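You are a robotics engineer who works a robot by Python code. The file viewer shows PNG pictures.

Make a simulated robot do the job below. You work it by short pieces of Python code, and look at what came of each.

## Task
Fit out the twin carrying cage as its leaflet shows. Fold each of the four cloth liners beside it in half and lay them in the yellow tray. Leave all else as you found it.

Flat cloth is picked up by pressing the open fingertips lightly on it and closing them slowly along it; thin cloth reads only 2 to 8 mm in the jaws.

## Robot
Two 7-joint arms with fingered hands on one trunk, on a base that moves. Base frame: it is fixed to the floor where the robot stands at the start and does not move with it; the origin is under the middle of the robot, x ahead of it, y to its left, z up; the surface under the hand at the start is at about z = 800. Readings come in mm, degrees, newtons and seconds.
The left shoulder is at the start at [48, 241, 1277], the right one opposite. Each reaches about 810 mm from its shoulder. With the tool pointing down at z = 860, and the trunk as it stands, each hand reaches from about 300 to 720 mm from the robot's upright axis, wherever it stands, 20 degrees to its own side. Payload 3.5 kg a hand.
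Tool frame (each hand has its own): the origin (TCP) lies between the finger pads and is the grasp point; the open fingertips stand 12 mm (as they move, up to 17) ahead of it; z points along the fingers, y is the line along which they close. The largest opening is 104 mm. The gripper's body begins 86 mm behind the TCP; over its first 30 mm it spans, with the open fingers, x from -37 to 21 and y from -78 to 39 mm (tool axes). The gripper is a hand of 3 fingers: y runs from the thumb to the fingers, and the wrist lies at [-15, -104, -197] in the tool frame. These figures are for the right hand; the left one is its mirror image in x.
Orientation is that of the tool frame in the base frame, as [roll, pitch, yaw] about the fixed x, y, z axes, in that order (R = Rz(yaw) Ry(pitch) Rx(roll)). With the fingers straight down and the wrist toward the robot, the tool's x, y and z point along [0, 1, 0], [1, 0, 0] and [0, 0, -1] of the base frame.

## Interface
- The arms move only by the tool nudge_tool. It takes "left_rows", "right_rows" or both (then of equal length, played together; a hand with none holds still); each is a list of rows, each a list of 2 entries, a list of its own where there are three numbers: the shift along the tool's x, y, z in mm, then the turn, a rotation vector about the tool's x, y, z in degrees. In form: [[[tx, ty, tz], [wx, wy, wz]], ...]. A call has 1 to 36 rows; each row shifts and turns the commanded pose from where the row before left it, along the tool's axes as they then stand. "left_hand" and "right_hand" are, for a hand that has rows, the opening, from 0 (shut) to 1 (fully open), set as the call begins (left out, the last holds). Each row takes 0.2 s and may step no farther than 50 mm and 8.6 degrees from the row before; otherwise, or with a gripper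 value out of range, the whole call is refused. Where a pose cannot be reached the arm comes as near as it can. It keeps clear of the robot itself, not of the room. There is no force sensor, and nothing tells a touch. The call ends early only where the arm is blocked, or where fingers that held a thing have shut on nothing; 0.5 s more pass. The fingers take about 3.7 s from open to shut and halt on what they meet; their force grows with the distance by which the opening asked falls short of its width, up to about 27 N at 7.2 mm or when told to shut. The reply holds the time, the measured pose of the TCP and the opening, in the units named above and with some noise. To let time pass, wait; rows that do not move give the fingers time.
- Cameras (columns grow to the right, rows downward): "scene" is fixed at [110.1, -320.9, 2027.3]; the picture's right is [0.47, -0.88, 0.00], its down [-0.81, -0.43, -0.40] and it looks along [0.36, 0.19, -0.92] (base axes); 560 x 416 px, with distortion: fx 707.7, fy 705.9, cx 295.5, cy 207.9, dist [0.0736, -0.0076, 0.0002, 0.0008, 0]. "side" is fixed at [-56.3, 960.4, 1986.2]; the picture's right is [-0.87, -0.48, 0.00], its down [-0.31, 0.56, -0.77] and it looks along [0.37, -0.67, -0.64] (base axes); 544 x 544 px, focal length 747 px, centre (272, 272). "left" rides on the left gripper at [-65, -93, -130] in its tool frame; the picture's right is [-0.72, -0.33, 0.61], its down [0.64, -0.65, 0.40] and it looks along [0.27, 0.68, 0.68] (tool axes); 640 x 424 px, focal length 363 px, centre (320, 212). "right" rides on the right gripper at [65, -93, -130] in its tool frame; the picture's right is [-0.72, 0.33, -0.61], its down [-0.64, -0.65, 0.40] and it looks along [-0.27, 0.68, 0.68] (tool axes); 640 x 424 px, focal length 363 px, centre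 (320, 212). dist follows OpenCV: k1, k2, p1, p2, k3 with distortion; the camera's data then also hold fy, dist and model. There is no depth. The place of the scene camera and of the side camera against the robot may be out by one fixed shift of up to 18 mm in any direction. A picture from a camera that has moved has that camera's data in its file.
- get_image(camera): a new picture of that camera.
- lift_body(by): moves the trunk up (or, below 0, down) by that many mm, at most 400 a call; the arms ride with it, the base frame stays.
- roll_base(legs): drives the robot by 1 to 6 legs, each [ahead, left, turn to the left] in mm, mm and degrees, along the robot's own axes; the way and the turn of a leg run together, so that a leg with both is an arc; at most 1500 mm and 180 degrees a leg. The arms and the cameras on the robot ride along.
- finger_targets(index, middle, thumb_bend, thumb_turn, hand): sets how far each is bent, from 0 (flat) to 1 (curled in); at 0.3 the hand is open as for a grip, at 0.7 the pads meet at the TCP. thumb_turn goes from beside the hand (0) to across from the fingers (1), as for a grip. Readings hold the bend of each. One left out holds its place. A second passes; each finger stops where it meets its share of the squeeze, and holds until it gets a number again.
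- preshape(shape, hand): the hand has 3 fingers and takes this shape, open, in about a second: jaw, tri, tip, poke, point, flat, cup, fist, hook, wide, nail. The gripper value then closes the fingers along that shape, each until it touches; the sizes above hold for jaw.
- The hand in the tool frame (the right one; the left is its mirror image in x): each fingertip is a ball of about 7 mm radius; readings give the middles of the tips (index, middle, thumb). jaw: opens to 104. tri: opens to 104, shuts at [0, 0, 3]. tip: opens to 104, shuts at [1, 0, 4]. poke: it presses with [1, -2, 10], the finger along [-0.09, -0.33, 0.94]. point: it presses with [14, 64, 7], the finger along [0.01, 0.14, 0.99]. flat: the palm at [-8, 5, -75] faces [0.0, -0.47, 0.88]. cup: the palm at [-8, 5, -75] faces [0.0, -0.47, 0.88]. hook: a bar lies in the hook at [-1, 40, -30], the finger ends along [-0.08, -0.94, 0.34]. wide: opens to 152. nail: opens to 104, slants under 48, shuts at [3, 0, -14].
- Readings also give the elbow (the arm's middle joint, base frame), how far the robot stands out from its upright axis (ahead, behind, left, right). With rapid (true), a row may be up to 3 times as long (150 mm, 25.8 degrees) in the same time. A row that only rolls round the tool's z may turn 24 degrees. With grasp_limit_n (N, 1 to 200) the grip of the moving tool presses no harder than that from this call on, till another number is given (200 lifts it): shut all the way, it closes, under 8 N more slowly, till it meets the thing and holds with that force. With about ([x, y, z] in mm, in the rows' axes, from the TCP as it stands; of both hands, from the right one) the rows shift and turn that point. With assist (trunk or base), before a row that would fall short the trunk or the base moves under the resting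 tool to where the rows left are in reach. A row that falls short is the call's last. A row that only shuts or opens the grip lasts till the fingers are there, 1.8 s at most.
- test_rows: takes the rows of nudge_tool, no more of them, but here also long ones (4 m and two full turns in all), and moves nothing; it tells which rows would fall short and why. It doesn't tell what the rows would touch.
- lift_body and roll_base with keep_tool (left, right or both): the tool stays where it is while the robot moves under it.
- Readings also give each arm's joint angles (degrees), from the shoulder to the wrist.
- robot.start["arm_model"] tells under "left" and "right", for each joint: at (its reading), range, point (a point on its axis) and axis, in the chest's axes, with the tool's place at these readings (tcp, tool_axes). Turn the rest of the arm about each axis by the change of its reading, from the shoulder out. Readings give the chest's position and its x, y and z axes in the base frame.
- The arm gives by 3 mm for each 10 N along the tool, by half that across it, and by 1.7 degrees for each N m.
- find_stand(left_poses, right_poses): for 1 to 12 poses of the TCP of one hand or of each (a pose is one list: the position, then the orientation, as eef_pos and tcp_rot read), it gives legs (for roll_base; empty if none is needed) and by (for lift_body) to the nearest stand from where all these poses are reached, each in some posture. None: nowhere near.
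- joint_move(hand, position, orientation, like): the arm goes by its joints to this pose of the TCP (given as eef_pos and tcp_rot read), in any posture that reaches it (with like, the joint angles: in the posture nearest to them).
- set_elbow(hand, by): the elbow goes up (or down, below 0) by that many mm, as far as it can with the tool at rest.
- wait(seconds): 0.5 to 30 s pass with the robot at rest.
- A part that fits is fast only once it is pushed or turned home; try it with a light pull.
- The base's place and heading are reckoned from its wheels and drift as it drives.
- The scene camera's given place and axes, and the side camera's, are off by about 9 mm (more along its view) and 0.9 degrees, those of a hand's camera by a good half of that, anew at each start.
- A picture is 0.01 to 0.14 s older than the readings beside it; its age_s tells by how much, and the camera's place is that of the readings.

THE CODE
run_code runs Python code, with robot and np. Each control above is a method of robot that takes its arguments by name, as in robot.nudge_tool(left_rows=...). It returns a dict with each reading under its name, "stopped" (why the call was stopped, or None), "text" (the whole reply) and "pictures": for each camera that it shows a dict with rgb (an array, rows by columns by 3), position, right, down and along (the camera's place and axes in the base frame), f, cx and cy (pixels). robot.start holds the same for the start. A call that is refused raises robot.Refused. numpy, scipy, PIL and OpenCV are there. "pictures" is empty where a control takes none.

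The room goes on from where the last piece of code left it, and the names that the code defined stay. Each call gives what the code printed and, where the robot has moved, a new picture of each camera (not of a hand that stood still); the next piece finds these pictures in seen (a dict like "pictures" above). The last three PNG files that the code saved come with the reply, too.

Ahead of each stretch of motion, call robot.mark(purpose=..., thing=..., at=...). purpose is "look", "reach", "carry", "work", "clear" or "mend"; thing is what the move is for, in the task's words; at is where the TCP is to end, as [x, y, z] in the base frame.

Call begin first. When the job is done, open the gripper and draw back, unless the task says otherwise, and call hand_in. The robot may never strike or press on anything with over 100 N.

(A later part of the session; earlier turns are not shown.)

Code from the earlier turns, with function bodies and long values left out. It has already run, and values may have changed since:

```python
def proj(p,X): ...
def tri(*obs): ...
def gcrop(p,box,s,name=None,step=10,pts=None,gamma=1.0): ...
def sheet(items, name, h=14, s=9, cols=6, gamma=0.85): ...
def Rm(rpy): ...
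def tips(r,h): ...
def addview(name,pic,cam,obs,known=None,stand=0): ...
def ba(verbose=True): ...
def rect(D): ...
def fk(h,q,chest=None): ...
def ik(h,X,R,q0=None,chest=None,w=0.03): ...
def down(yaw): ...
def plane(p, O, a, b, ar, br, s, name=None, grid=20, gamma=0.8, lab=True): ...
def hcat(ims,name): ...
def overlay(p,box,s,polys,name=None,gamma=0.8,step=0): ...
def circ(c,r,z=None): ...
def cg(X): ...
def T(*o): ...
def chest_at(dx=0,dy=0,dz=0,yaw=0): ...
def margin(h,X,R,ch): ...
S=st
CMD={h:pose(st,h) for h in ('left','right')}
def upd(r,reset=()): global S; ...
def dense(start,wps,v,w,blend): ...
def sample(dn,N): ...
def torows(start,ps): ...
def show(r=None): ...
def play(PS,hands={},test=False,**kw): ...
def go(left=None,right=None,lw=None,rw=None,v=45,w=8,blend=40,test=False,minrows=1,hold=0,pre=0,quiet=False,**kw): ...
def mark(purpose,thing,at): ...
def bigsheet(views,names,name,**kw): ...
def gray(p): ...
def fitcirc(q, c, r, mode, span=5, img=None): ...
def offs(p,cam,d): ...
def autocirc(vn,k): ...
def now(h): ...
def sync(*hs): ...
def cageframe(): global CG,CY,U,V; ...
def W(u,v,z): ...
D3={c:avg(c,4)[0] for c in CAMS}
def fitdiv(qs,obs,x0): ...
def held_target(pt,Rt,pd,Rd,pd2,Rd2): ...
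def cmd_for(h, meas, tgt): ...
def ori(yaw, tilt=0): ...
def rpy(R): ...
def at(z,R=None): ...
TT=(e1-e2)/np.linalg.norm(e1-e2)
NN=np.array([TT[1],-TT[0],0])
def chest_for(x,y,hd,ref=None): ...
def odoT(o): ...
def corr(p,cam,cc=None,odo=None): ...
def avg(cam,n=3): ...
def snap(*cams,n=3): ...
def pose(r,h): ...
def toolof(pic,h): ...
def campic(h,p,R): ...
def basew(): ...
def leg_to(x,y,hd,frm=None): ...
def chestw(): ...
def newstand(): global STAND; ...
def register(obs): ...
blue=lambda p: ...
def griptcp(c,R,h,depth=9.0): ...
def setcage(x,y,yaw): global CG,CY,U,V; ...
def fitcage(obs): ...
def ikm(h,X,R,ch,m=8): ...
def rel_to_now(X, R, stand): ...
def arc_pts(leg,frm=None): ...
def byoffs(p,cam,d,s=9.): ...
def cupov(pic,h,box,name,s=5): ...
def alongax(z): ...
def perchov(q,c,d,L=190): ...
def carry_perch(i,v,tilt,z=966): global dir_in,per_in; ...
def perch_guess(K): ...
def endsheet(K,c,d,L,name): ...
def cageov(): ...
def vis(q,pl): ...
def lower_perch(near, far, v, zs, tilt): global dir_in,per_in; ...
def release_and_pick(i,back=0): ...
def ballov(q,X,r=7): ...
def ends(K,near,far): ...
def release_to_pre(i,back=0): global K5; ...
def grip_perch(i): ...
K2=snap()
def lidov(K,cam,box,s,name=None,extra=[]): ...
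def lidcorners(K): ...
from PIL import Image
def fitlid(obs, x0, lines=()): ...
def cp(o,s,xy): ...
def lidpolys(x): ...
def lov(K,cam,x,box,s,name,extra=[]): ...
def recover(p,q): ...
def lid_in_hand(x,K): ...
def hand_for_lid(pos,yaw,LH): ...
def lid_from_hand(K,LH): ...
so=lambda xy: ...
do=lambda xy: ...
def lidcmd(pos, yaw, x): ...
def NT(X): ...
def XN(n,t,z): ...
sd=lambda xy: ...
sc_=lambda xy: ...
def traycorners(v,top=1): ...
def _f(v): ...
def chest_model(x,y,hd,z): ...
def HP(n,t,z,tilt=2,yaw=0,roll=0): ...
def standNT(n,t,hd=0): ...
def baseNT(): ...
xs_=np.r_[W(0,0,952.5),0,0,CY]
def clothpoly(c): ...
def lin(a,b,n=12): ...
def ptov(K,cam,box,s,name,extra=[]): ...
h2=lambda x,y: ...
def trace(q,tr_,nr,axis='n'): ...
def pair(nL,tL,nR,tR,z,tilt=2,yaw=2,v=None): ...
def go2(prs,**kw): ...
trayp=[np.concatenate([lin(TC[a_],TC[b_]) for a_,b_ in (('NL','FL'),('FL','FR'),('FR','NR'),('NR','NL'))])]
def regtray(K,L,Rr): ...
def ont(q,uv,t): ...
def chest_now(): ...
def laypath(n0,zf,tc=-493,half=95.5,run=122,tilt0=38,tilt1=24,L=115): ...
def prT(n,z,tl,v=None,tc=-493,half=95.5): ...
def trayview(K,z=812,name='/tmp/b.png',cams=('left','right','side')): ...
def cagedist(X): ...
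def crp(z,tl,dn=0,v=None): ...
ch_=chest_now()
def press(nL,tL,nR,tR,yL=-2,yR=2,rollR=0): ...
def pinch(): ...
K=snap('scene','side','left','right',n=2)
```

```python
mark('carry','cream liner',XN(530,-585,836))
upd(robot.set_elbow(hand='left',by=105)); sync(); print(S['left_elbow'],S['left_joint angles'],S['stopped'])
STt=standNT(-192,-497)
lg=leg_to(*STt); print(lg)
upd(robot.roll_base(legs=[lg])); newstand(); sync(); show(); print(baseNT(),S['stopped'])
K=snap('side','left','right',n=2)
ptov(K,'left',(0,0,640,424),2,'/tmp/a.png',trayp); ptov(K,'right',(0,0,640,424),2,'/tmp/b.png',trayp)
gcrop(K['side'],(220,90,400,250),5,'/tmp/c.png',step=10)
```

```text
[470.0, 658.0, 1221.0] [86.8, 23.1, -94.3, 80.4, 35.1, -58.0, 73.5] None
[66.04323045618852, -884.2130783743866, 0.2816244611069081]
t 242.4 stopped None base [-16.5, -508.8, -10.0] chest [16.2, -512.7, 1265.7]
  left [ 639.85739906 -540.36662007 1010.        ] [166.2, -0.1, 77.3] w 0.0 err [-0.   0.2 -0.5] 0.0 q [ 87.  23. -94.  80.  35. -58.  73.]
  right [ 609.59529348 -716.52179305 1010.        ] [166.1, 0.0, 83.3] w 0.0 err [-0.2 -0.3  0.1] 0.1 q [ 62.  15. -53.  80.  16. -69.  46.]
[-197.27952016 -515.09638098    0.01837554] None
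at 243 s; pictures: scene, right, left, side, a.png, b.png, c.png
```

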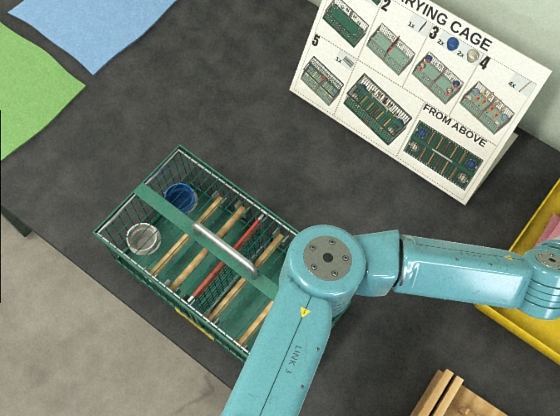

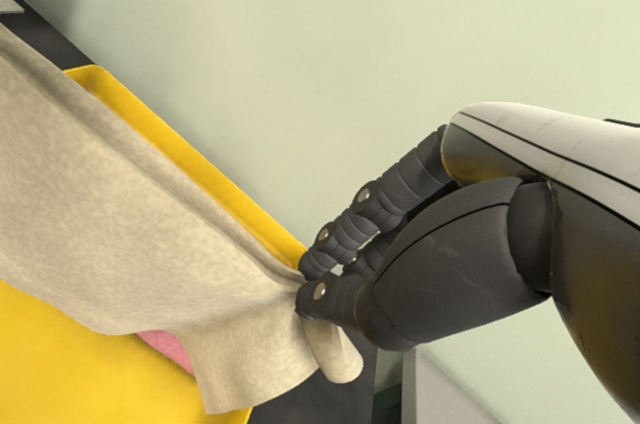

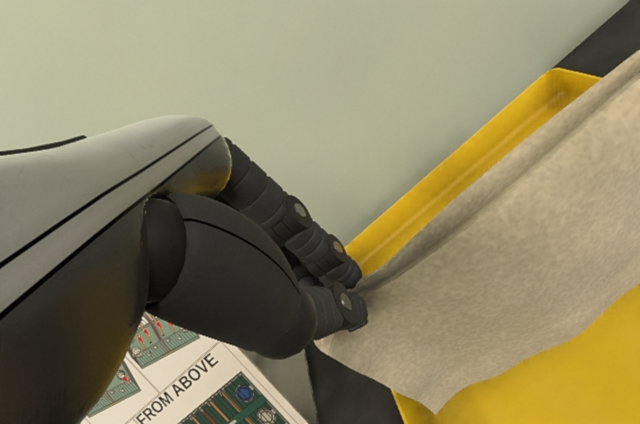

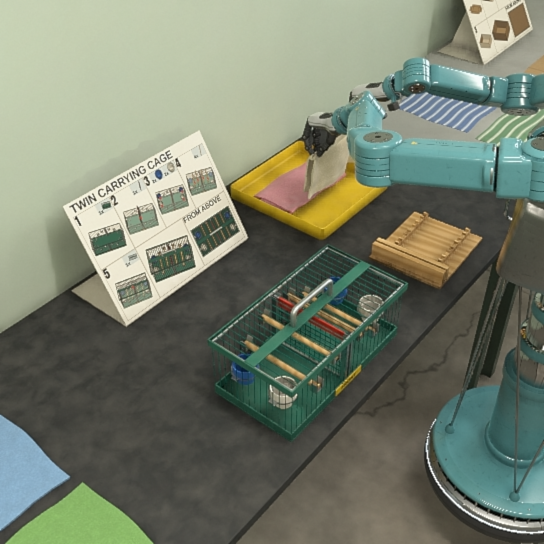

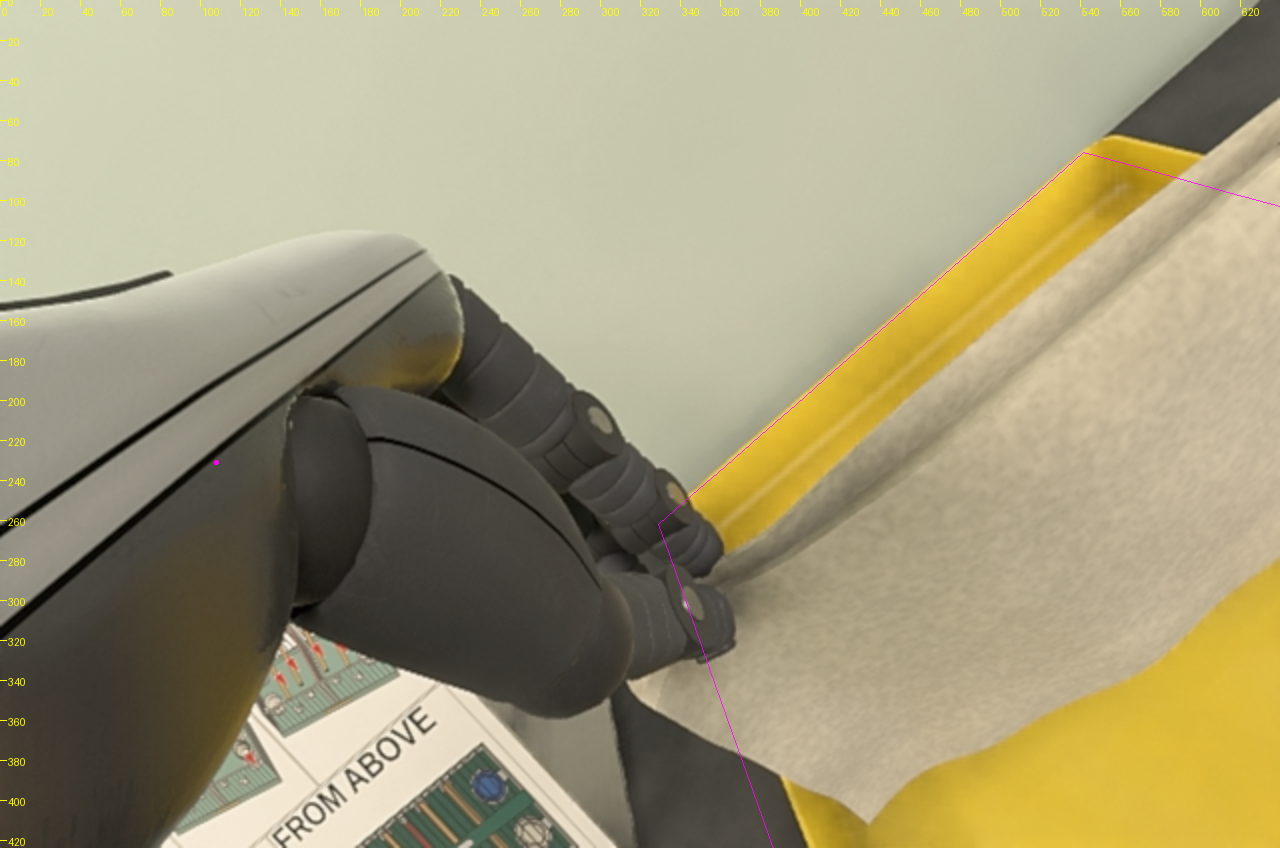

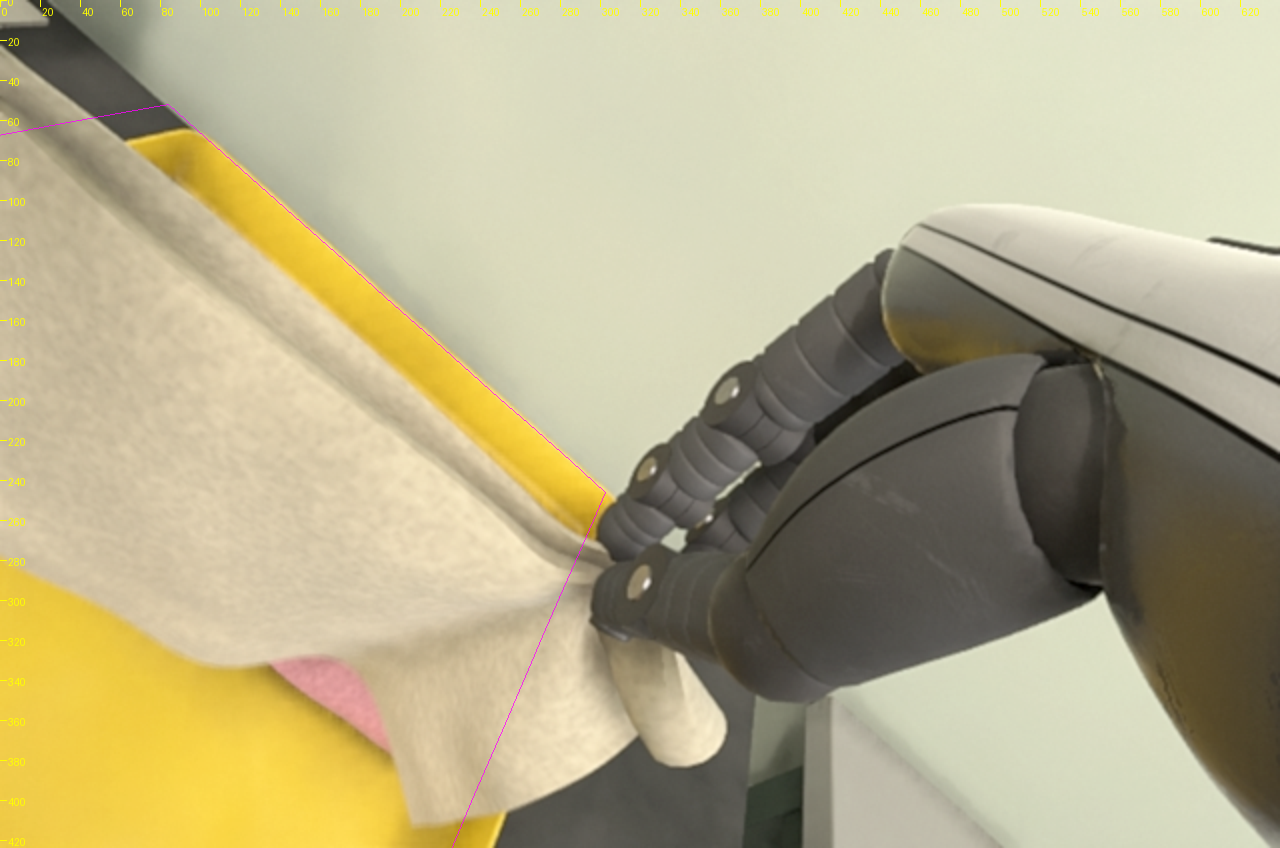

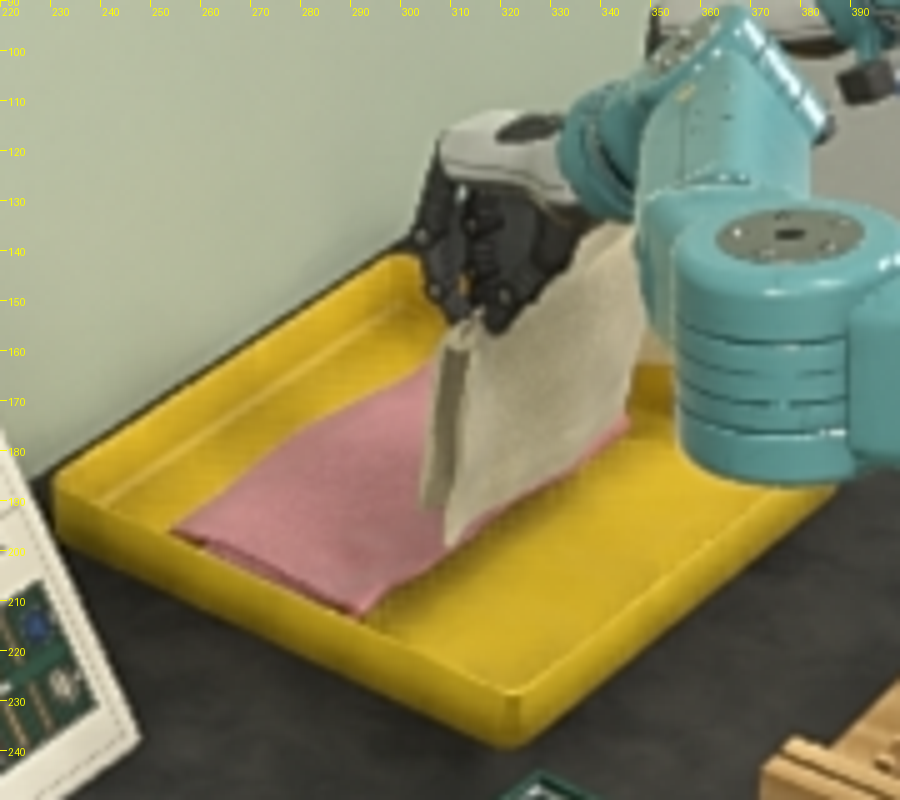

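```python
regtray(K,[('F',(700,485)),('F',(1085,149)),('R',(1135,137)),('R',(1195,153)),('L',(785,780)),('L',(808,845))],
          [('F',(215,143)),('F',(600,490)),('L',(135,142)),('L',(175,133)),('R',(502,818)),('R',(492,845))])
ql3=corr(K['left'],'left'); qd_=corr(K['side'],'side')
X_,e_=tri((ql3,h2(869,823)),(qd_,cp((220,90),5,(448,549)))); print('near-half left corner',NT(X_).round(1),e_,NT(CMD['left'][0]).round(1))
assert baseNT()[0]<-187
upd(robot.lift_body(by=-115,keep_tool='both')); sync(); show(); print(NT(np.array(S['left_elbow'])),NT(np.array(S['right_elbow'])))
ch_=chest_now()
LP=laypath(645,814,tc=-486,half=89.5,L=120)
qq_={h:np.array(S[h+'_joint angles']) for h in('left','right')}
for pr_ in LP:
    o_=[]
    for i_,h in enumerate(('left','right')):
        q_,e_=ik(h,pr_[i_][0],pr_[i_][1],q0=qq_[h],chest=ch_,w=0.01); qq_[h]=q_; pts_=fk(h,q_,ch_)[2]
        o_.append('%s err %.0f q4 %.0f elbow %s sw %.0f'%(h,e_,q_[3],NT(pts_[3]).round(0),np.linalg.norm(pts_[5]-pts_[1])))
    print(NT(pr_[0][0]).round(0),o_)
go2(LP,blend=[12,8,12,15,10],test=True)
```

```text
odo [-7.25  1.11  0.22] res [ 0.5  0.7  0.5  1.1 -1.  -0.   0.2 -1.4 -0.6 -0.5  0.3  0.1  0.6] base [-198.5 -503.7    0.3]
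near-half left corner [ 449.9 -374.7  878.4] [array([2.5, 2.7]), array([-0.6, -0.4])] [ 457.  -405.1 1010.4]
t 246.9 stopped None base [-16.6, -509.0, -10.0] chest [48.2, -518.2, 1151.6]
  left [ 640.69723005 -525.2799781  1010.3       ] [166.2, -0.1, 77.3] w 0.0 err [-0.3  0.3 -0.2] 0.1 q [102.  28. -88.  93.  46. -71.  69.]
  right [ 611.1800995  -701.39578944 1010.9       ] [166.1, 0.0, 83.3] w 0.0 err [-0.4 -0.   0.4] 0.1 q [ 75.  16. -48.  92.  23. -88.  44.]
[ 171.39137976 -146.52406501 1159.        ] [ 168.54835889 -803.20657371 1039.        ]
[ 633. -396.  966.] ['left err 0 q4 41 elbow [ 184. -248. 1100.] sw 564', 'right err 0 q4 37 elbow [ 177. -717. 1060.] sw 568']
[ 645. -396.  939.] ['left err 0 q4 22 elbow [ 180. -293. 1087.] sw 580', 'right err 2 q4 11 elbow [ 175. -667. 1087.] sw 583']
[ 617. -397.  931.] ['left err 0 q4 46 elbow [ 180. -235. 1082.] sw 556', 'right err 0 q4 43 elbow [ 170. -732. 1039.] sw 560']
[ 580. -397.  898.] ['left err 0 q4 59 elbow [ 173. -205. 1072.] sw 532', 'right err 0 q4 57 elbow [ 157. -759. 1011.] sw 537']
[ 541. -396.  858.] ['left err 0 q4 67 elbow [ 167. -188. 1064.] sw 515', 'right err 0 q4 65 elbow [ 146. -775.  992.] sw 520']
[ 523. -396.  836.] ['left err 0 q4 70 elbow [ 163. -182. 1055.] sw 508', 'right err 0 q4 68 elbow [ 138. -781.  981.] sw 513']
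21 rows: every row is in reach
left fingertips at the last pose, as now bent (base frame): [[715.0, -539.0, 833.0], [719.0, -521.0, 832.0], [703.0, -530.0, 827.0]]
right fingertips at the last pose, as now bent (base frame): [[686.0, -703.0, 834.0], [678.0, -721.0, 832.0], [672.0, -707.0, 829.0]]
at 247 s; pictures: scene, side
```

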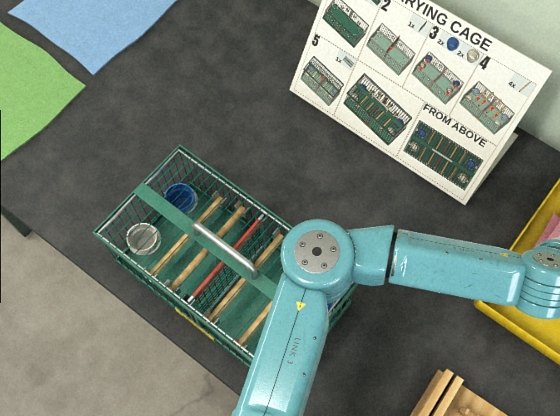

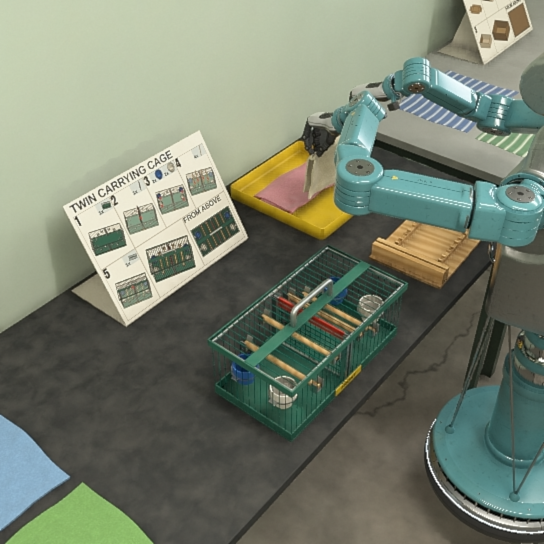

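```python
LP=laypath(641,814,tc=-486,half=89.5,L=128,run=124)
go2(LP,blend=[12,6,12,15,10])
print(NT(np.array(S['left_elbow'])))
K=snap('side','left','right',n=2)
gcrop(K['side'],(220,110,400,250),6,'/tmp/a.png',step=10)
trayview(K,820)
```

```text
t 251.7 stopped None base [-16.5, -509.0, -10.0] chest [48.2, -518.2, 1151.3]
  left [ 700.60725183 -527.74762669  836.        ] [155.7, 0.1, 77.6] w 0.0 err [-0.8 -0.   0. ] 0.3 q [ 80.  21. -92.  73.  11. -49.  84.]
  right [ 669.39401273 -704.87002422  836.1       ] [156.0, -0.1, 81.7] w 0.0 err [-0.6 -0.9  0.1] 0.1 q [ 61.  12. -58.  71.  -1. -54.  58.]
[ 164.66491159 -177.17948258 1048.        ]
at 252 s; pictures: scene, right, left, side, a.png, b.png
```

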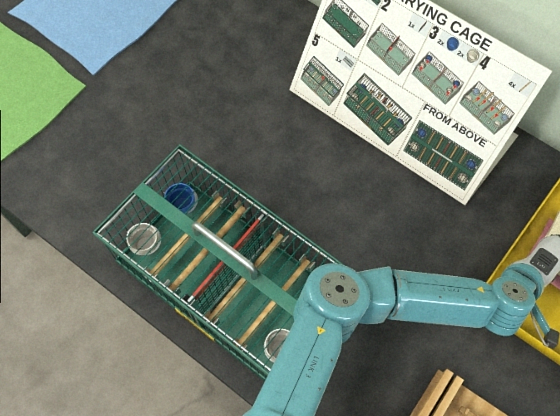

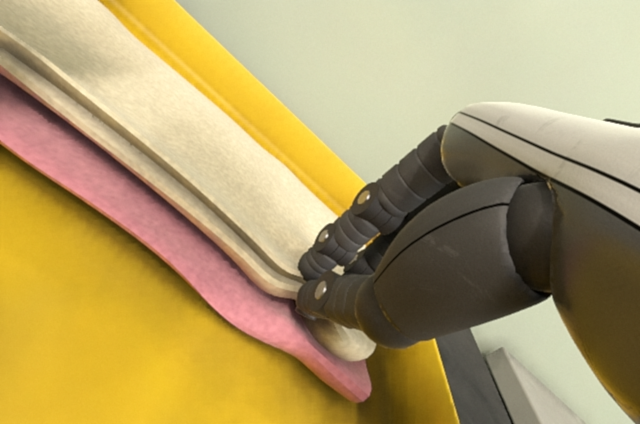

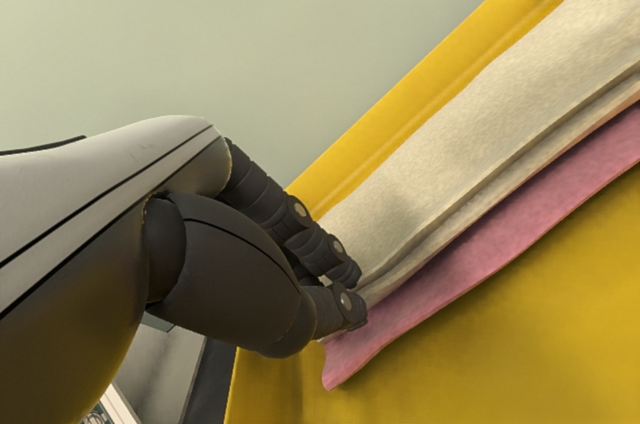

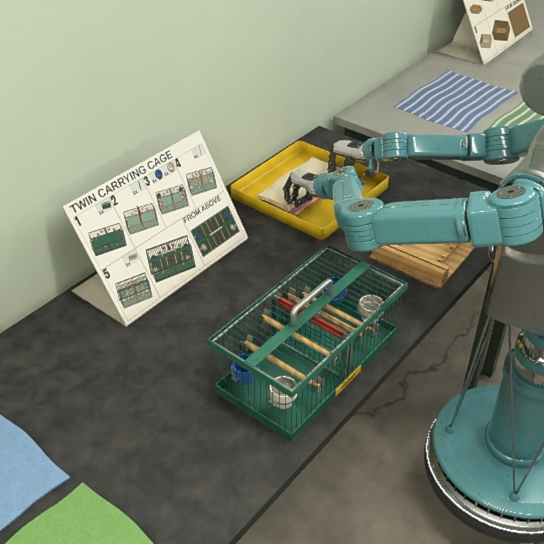

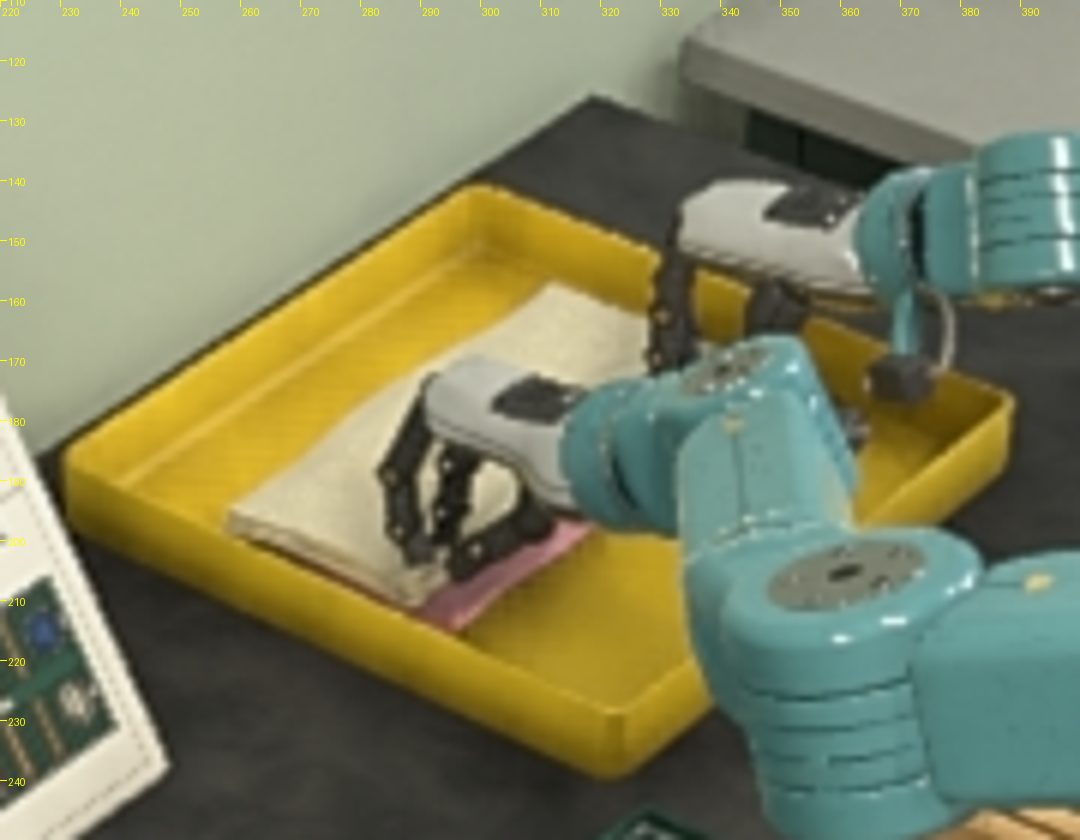

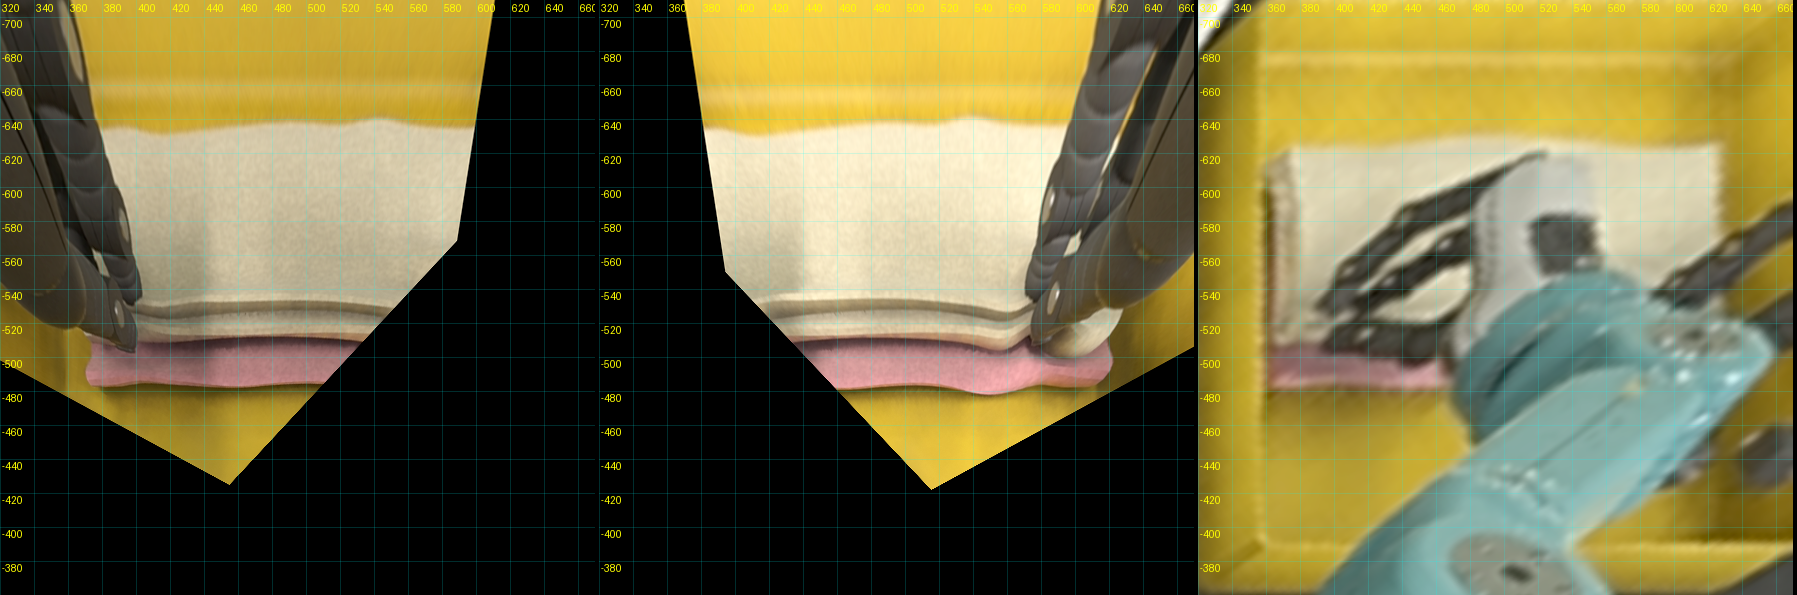

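```python
kw_=dict(tc=-486,half=89.5)
mark('clear','cream liner',XN(460,-585,915))
go2([prT(511,841,24,2.2,**kw_),prT(498,858,22,8,**kw_),prT(458,915,12,25,tc=-498,half=95.5)],lw=48,rw=48,blend=[3,8])
print(NT(np.array(S['left_elbow'])))
K=snap('side','left','right',n=3)
gcrop(K['side'],(220,110,400,250),6,'/tmp/a.png',step=10)
trayview(K,820)
```

```text
t 254.3 stopped None base [-16.6, -509.0, -10.0] chest [48.7, -518.3, 1150.3]
  left [ 641.58558733 -522.27650988  914.4       ] [167.9, 0.0, 77.7] w 47.5 err [-0.7  1.  -0.6] 0.1 q [ 91.  27. -89.  90.  36. -66.  72.]
  right [ 608.02084939 -711.90812214  914.6       ] [168.2, 0.1, 81.8] w 47.9 err [-0.7 -0.6 -0.4] 0.3 q [ 67.  19. -53.  90.  19. -79.  49.]
[ 169.59782441 -147.85941486 1104.        ]
at 254 s; pictures: scene, right, left, side, a.png, b.png
```

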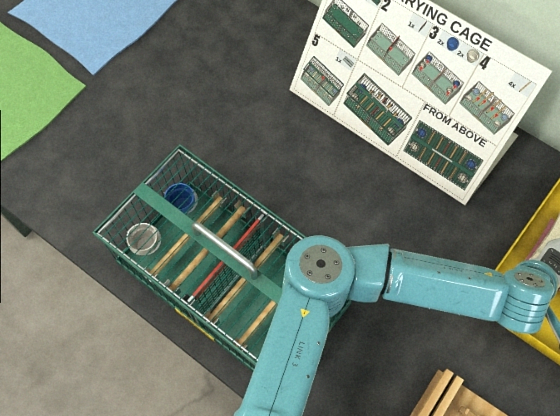

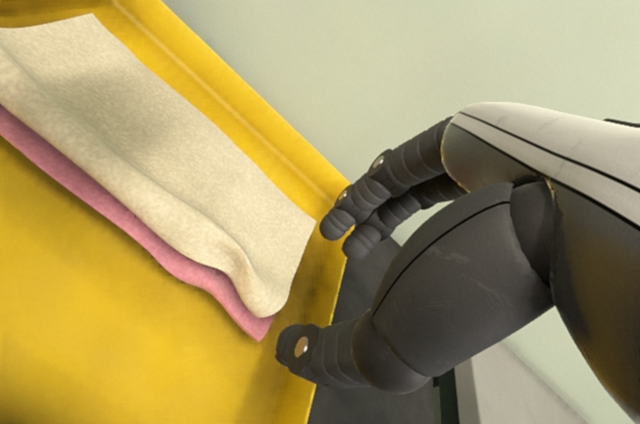

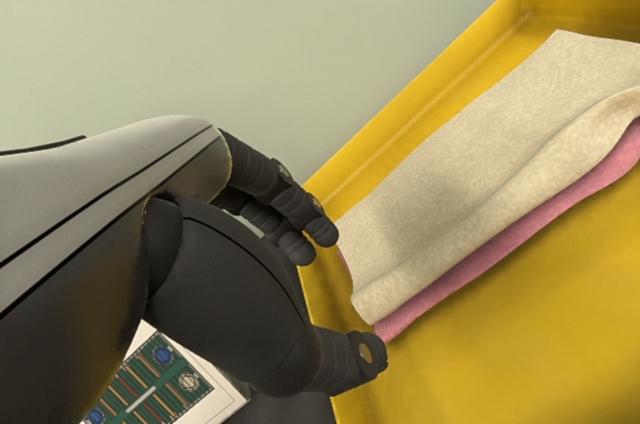

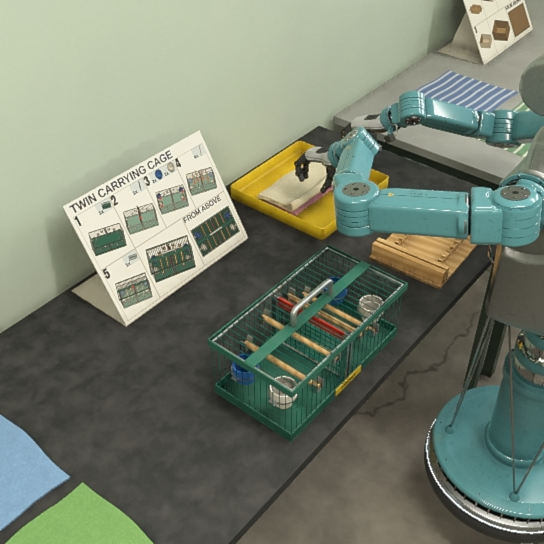

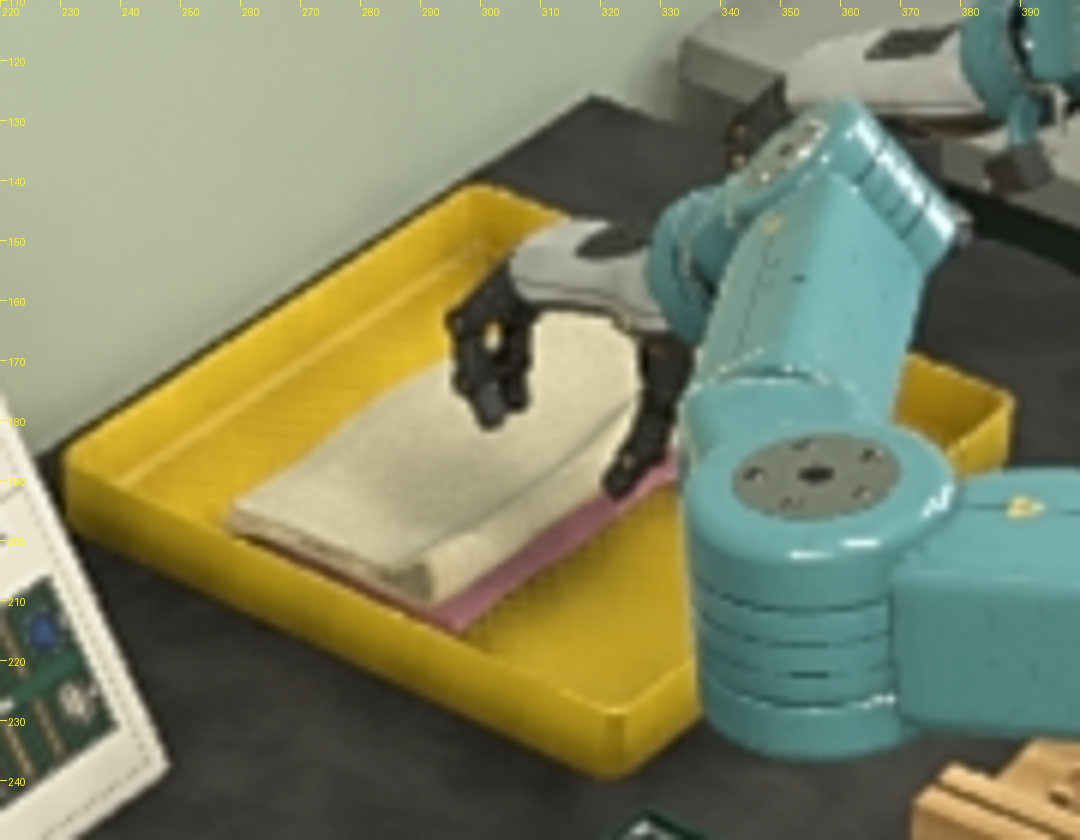

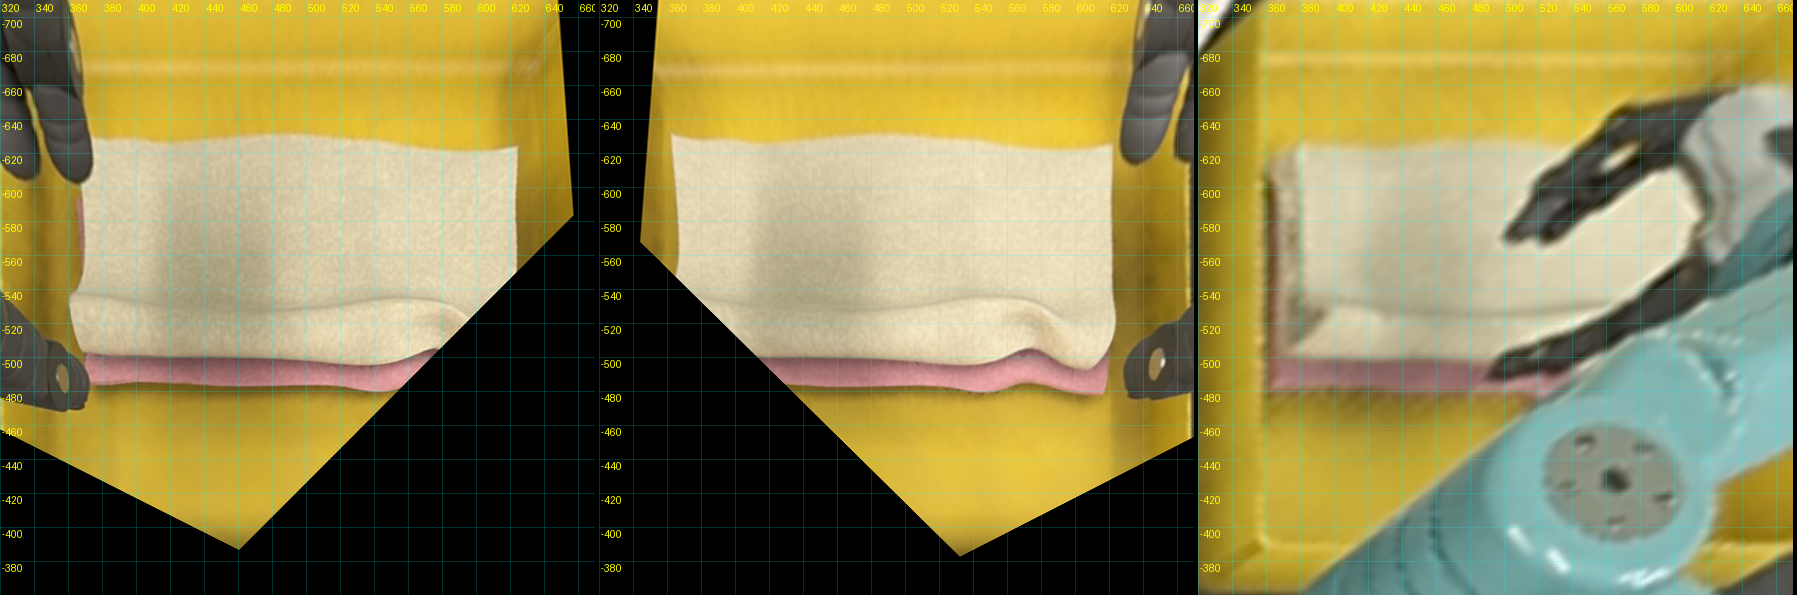

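```python
qd_=corr(K['side'],'side'); pl_,Rl_=toolof(K['left'],'left')
for xy in ((618,488),(628,460),(660,420),(665,350),(640,470),(680,420),(690,360)):
    v_=ont(qd_,cp((220,110),6,xy),NT(pl_)[1]+1); print(xy,v_.round(0),(Rl_.T@(XN(*v_)-pl_)).round(0))
ims_=[]
for nm_ in ('A','B','D3','F1','G1','H1','J0','M4'):
    ims_.append(Image.fromarray(globals()[nm_]['left']['rgb']).resize((480,318)))
sh_=Image.new('RGB',(1920,636))
for i_,m_ in enumerate(ims_): sh_.paste(m_,(480*(i_%4),318*(i_//4)))
sh_.save('/tmp/a.png')
```

```text
(618, 488) [ 425. -401.  900.] [ -0. -35.   8.]
(628, 460) [ 420. -401.  916.] [ -0. -36.  -9.]
(660, 420) [ 405. -401.  943.] [ -1. -45. -38.]
(665, 350) [ 404. -401.  978.] [ -1. -39. -73.]
(640, 470) [ 414. -401.  914.] [ -1. -43.  -8.]
(680, 420) [ 395. -401.  947.] [ -1. -54. -44.]
(690, 360) [ 392. -401.  978.] [ -1. -51. -75.]
at 254 s; pictures: a.png
```

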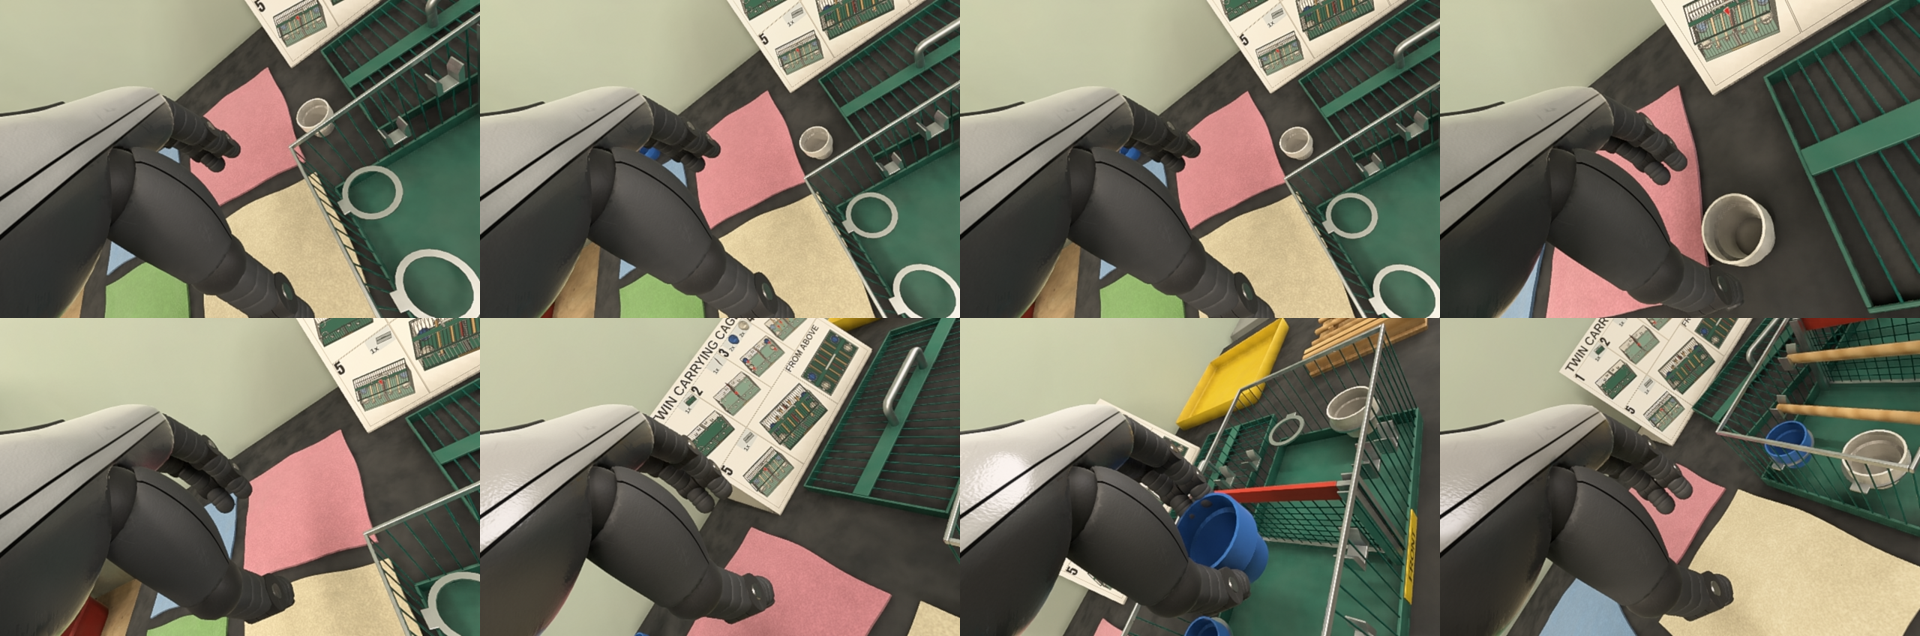

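```python
hcat([gcrop(globals()[nm_]['left'],(70,280,230,424),4,None,step=20,gamma=.7) for nm_ in ('A','B','G1')],'/tmp/a.png')
cands=[]
for nm_,D_ in list(globals().items()):
    if isinstance(D_,dict):
        for h in('left','right'):
            if h in D_ and isinstance(D_[h],dict) and 'rgb' in D_[h]:
                q_=corr(D_[h],h); ok=[]
                for X_ in (XN(100,1100,1000),XN(100,1100,1150),XN(300,1100,1100),XN(0,1000,800),XN(-200,1100,800)):
                    u_=proj(q_,X_); ok.append(int(0<u_[0]<640 and 0<u_[1]<424))
                if sum(ok): cands.append((nm_,h,ok))
print(cands)
```

```text
[('D3', 'right', [0, 0, 1, 1, 0]), ('D4', 'right', [0, 0, 1, 1, 0]), ('D5', 'right', [0, 0, 1, 1, 0]), ('K2', 'right', [1, 0, 1, 1, 1]), ('K3', 'right', [1, 0, 1, 1, 1])]
at 254 s; pictures: a.png
```

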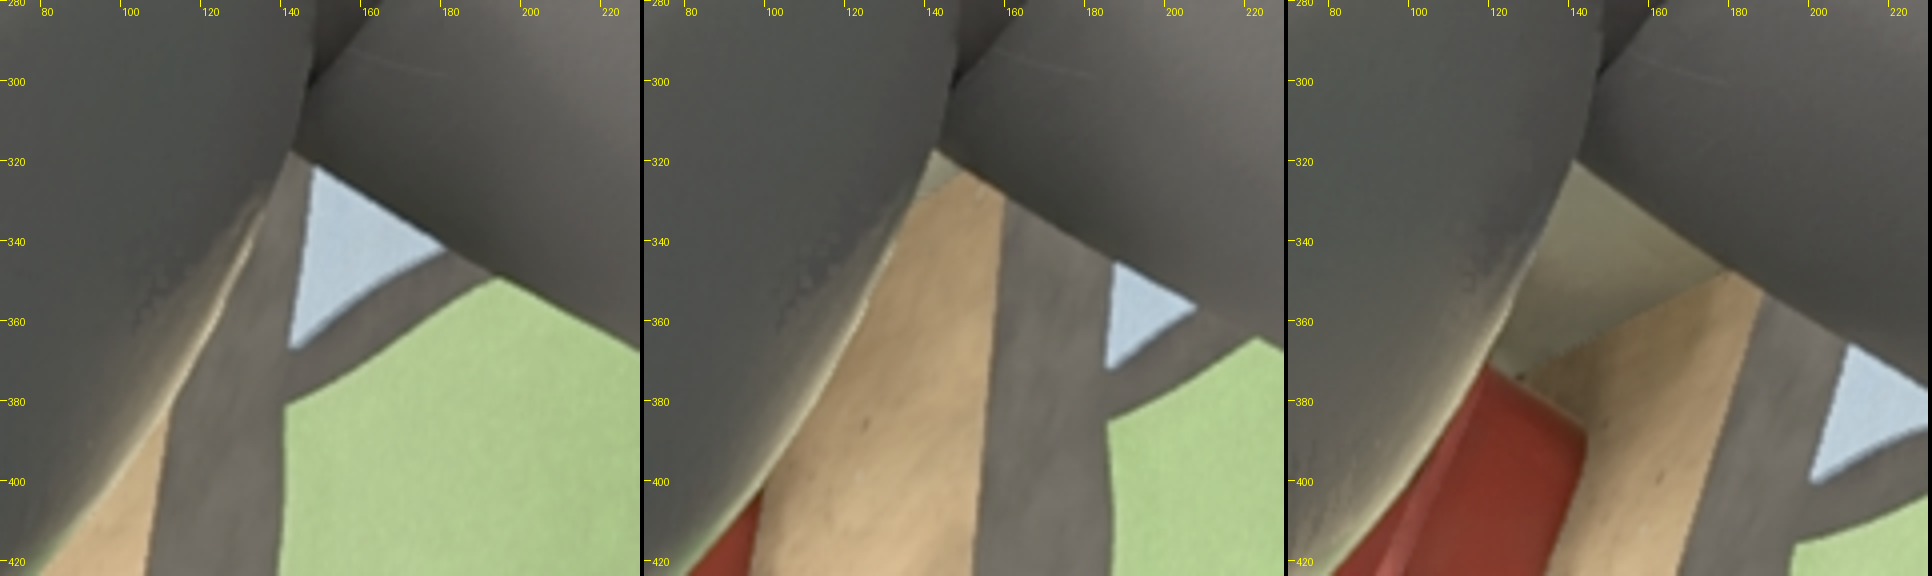

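```python
trk=[lin(XN(0,898,803),XN(735,898,803)),lin(XN(0,0,803),XN(0,898,803)),lin(XN(110,700,1100),XN(110,1060,1100)),lin(XN(110,1060,803),XN(110,1060,1200)),lin(XN(-60,1060,803),XN(-60,1060,1200))]
hcat([overlay(corr(D_['right'],'right'),(0,0,400,300),2.3,vis(corr(D_['right'],'right'),trk),None,step=20) for D_ in (K2,D3)],'/tmp/a.png')
```

```text
at 254 s; pictures: a.png
```

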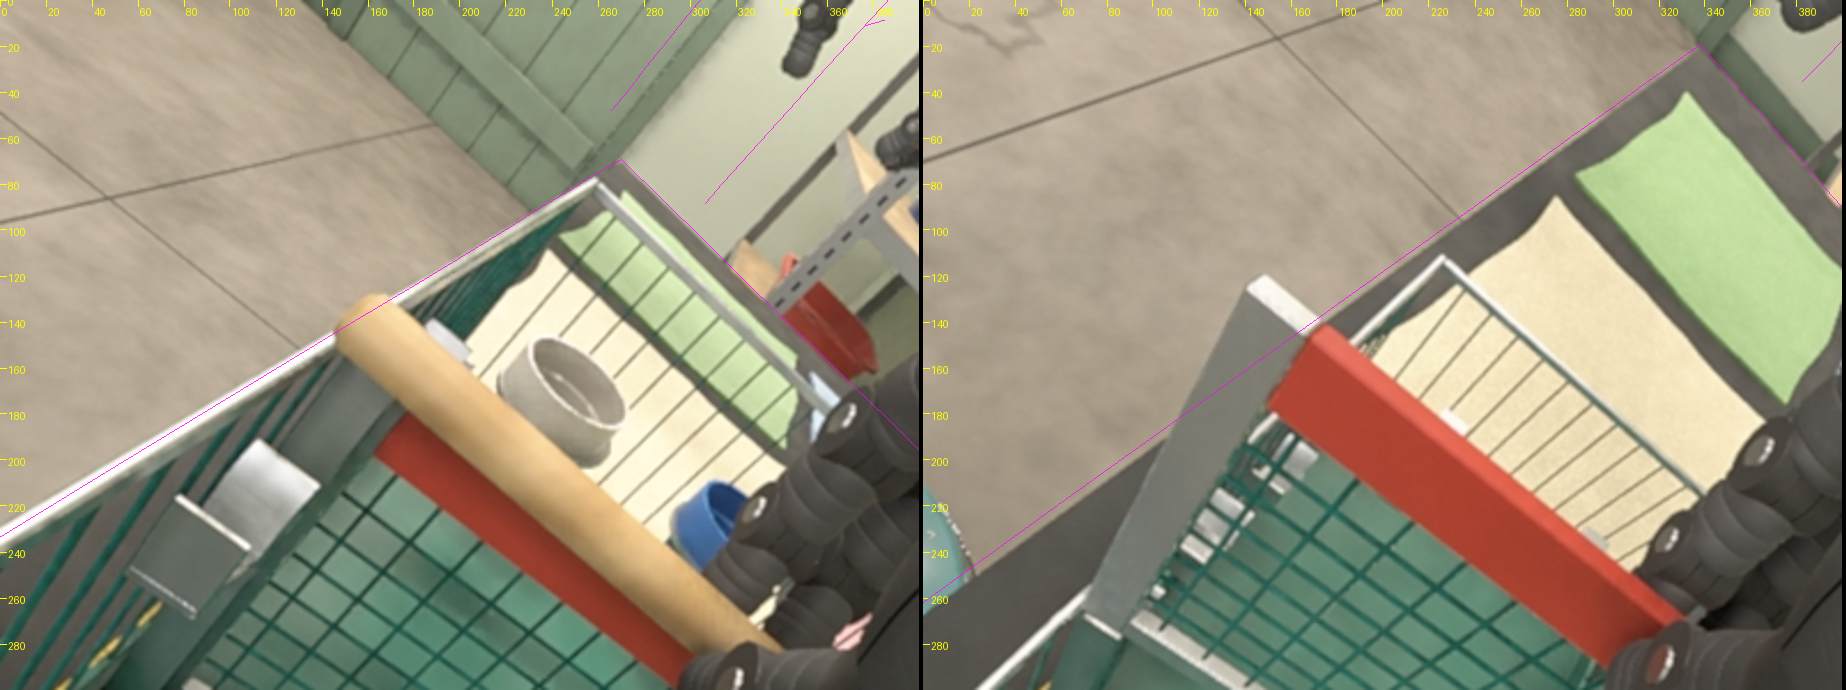

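```python
mark('reach','blue liner',XN(456,560,814))
upd(robot.lift_body(by=115)); sync(); show(); print(S['left_elbow'],S['right_elbow'],[NT(CMD[h][0]).round(0) for h in CMD])
STb=standNT(-200,650)
lg=leg_to(*STb); print(lg)
assert min(S['left_elbow'][2],S['right_elbow'][2])>1105 and min(CMD[h][0][2] for h in CMD)>980
upd(robot.roll_base(legs=[lg])); newstand(); sync(); show(); print(baseNT(),S['stopped'])
K=snap('scene','left','right',n=3)
ptov(K,'left',(0,0,640,424),2,'/tmp/a.png'); ptov(K,'right',(0,0,640,424),2,'/tmp/b.png')
```

```text
t 256.3 stopped None base [-16.5, -509.0, -10.0] chest [16.5, -512.7, 1266.2]
  left [ 641.78985234 -523.37572588 1028.8       ] [168.0, 0.0, 77.6] w 47.5 err [-0.3  0.2 -0.3] 0.1 q [ 64.  16. -52.  80.  19. -73.  45.]
  right [ 609.01890255 -711.40424725 1028.6       ] [167.9, -0.1, 81.8] w 47.9 err [-0.  -0.   0.2] 0.1 q [ 55.   6. -34.  80.   7. -76.  32.]
[346.0, -266.0, 1126.0] [233.0, -812.0, 1089.0] [array([ 458., -403., 1029.]), array([ 458., -594., 1028.])]
[1.70717299129712, 1153.8934464790136, -0.32584726399390007]
Traceback (most recent call last):
  File "code135", line 5, in <module>
    assert min(S['left_elbow'][2],S['right_elbow'][2])>1105 and min(CMD[h][0][2] for h in CMD)>980
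           ^^^^^^^^^^^^^^^^^^^^^^^^^^^^^^^^^^^^^^^^^^^^^^^^^^^^^^^^^^^^^^^^^^^^^^^^^^^^^^^^^^^^^^^
AssertionError
at 256 s; pictures: scene, right, left, side
```

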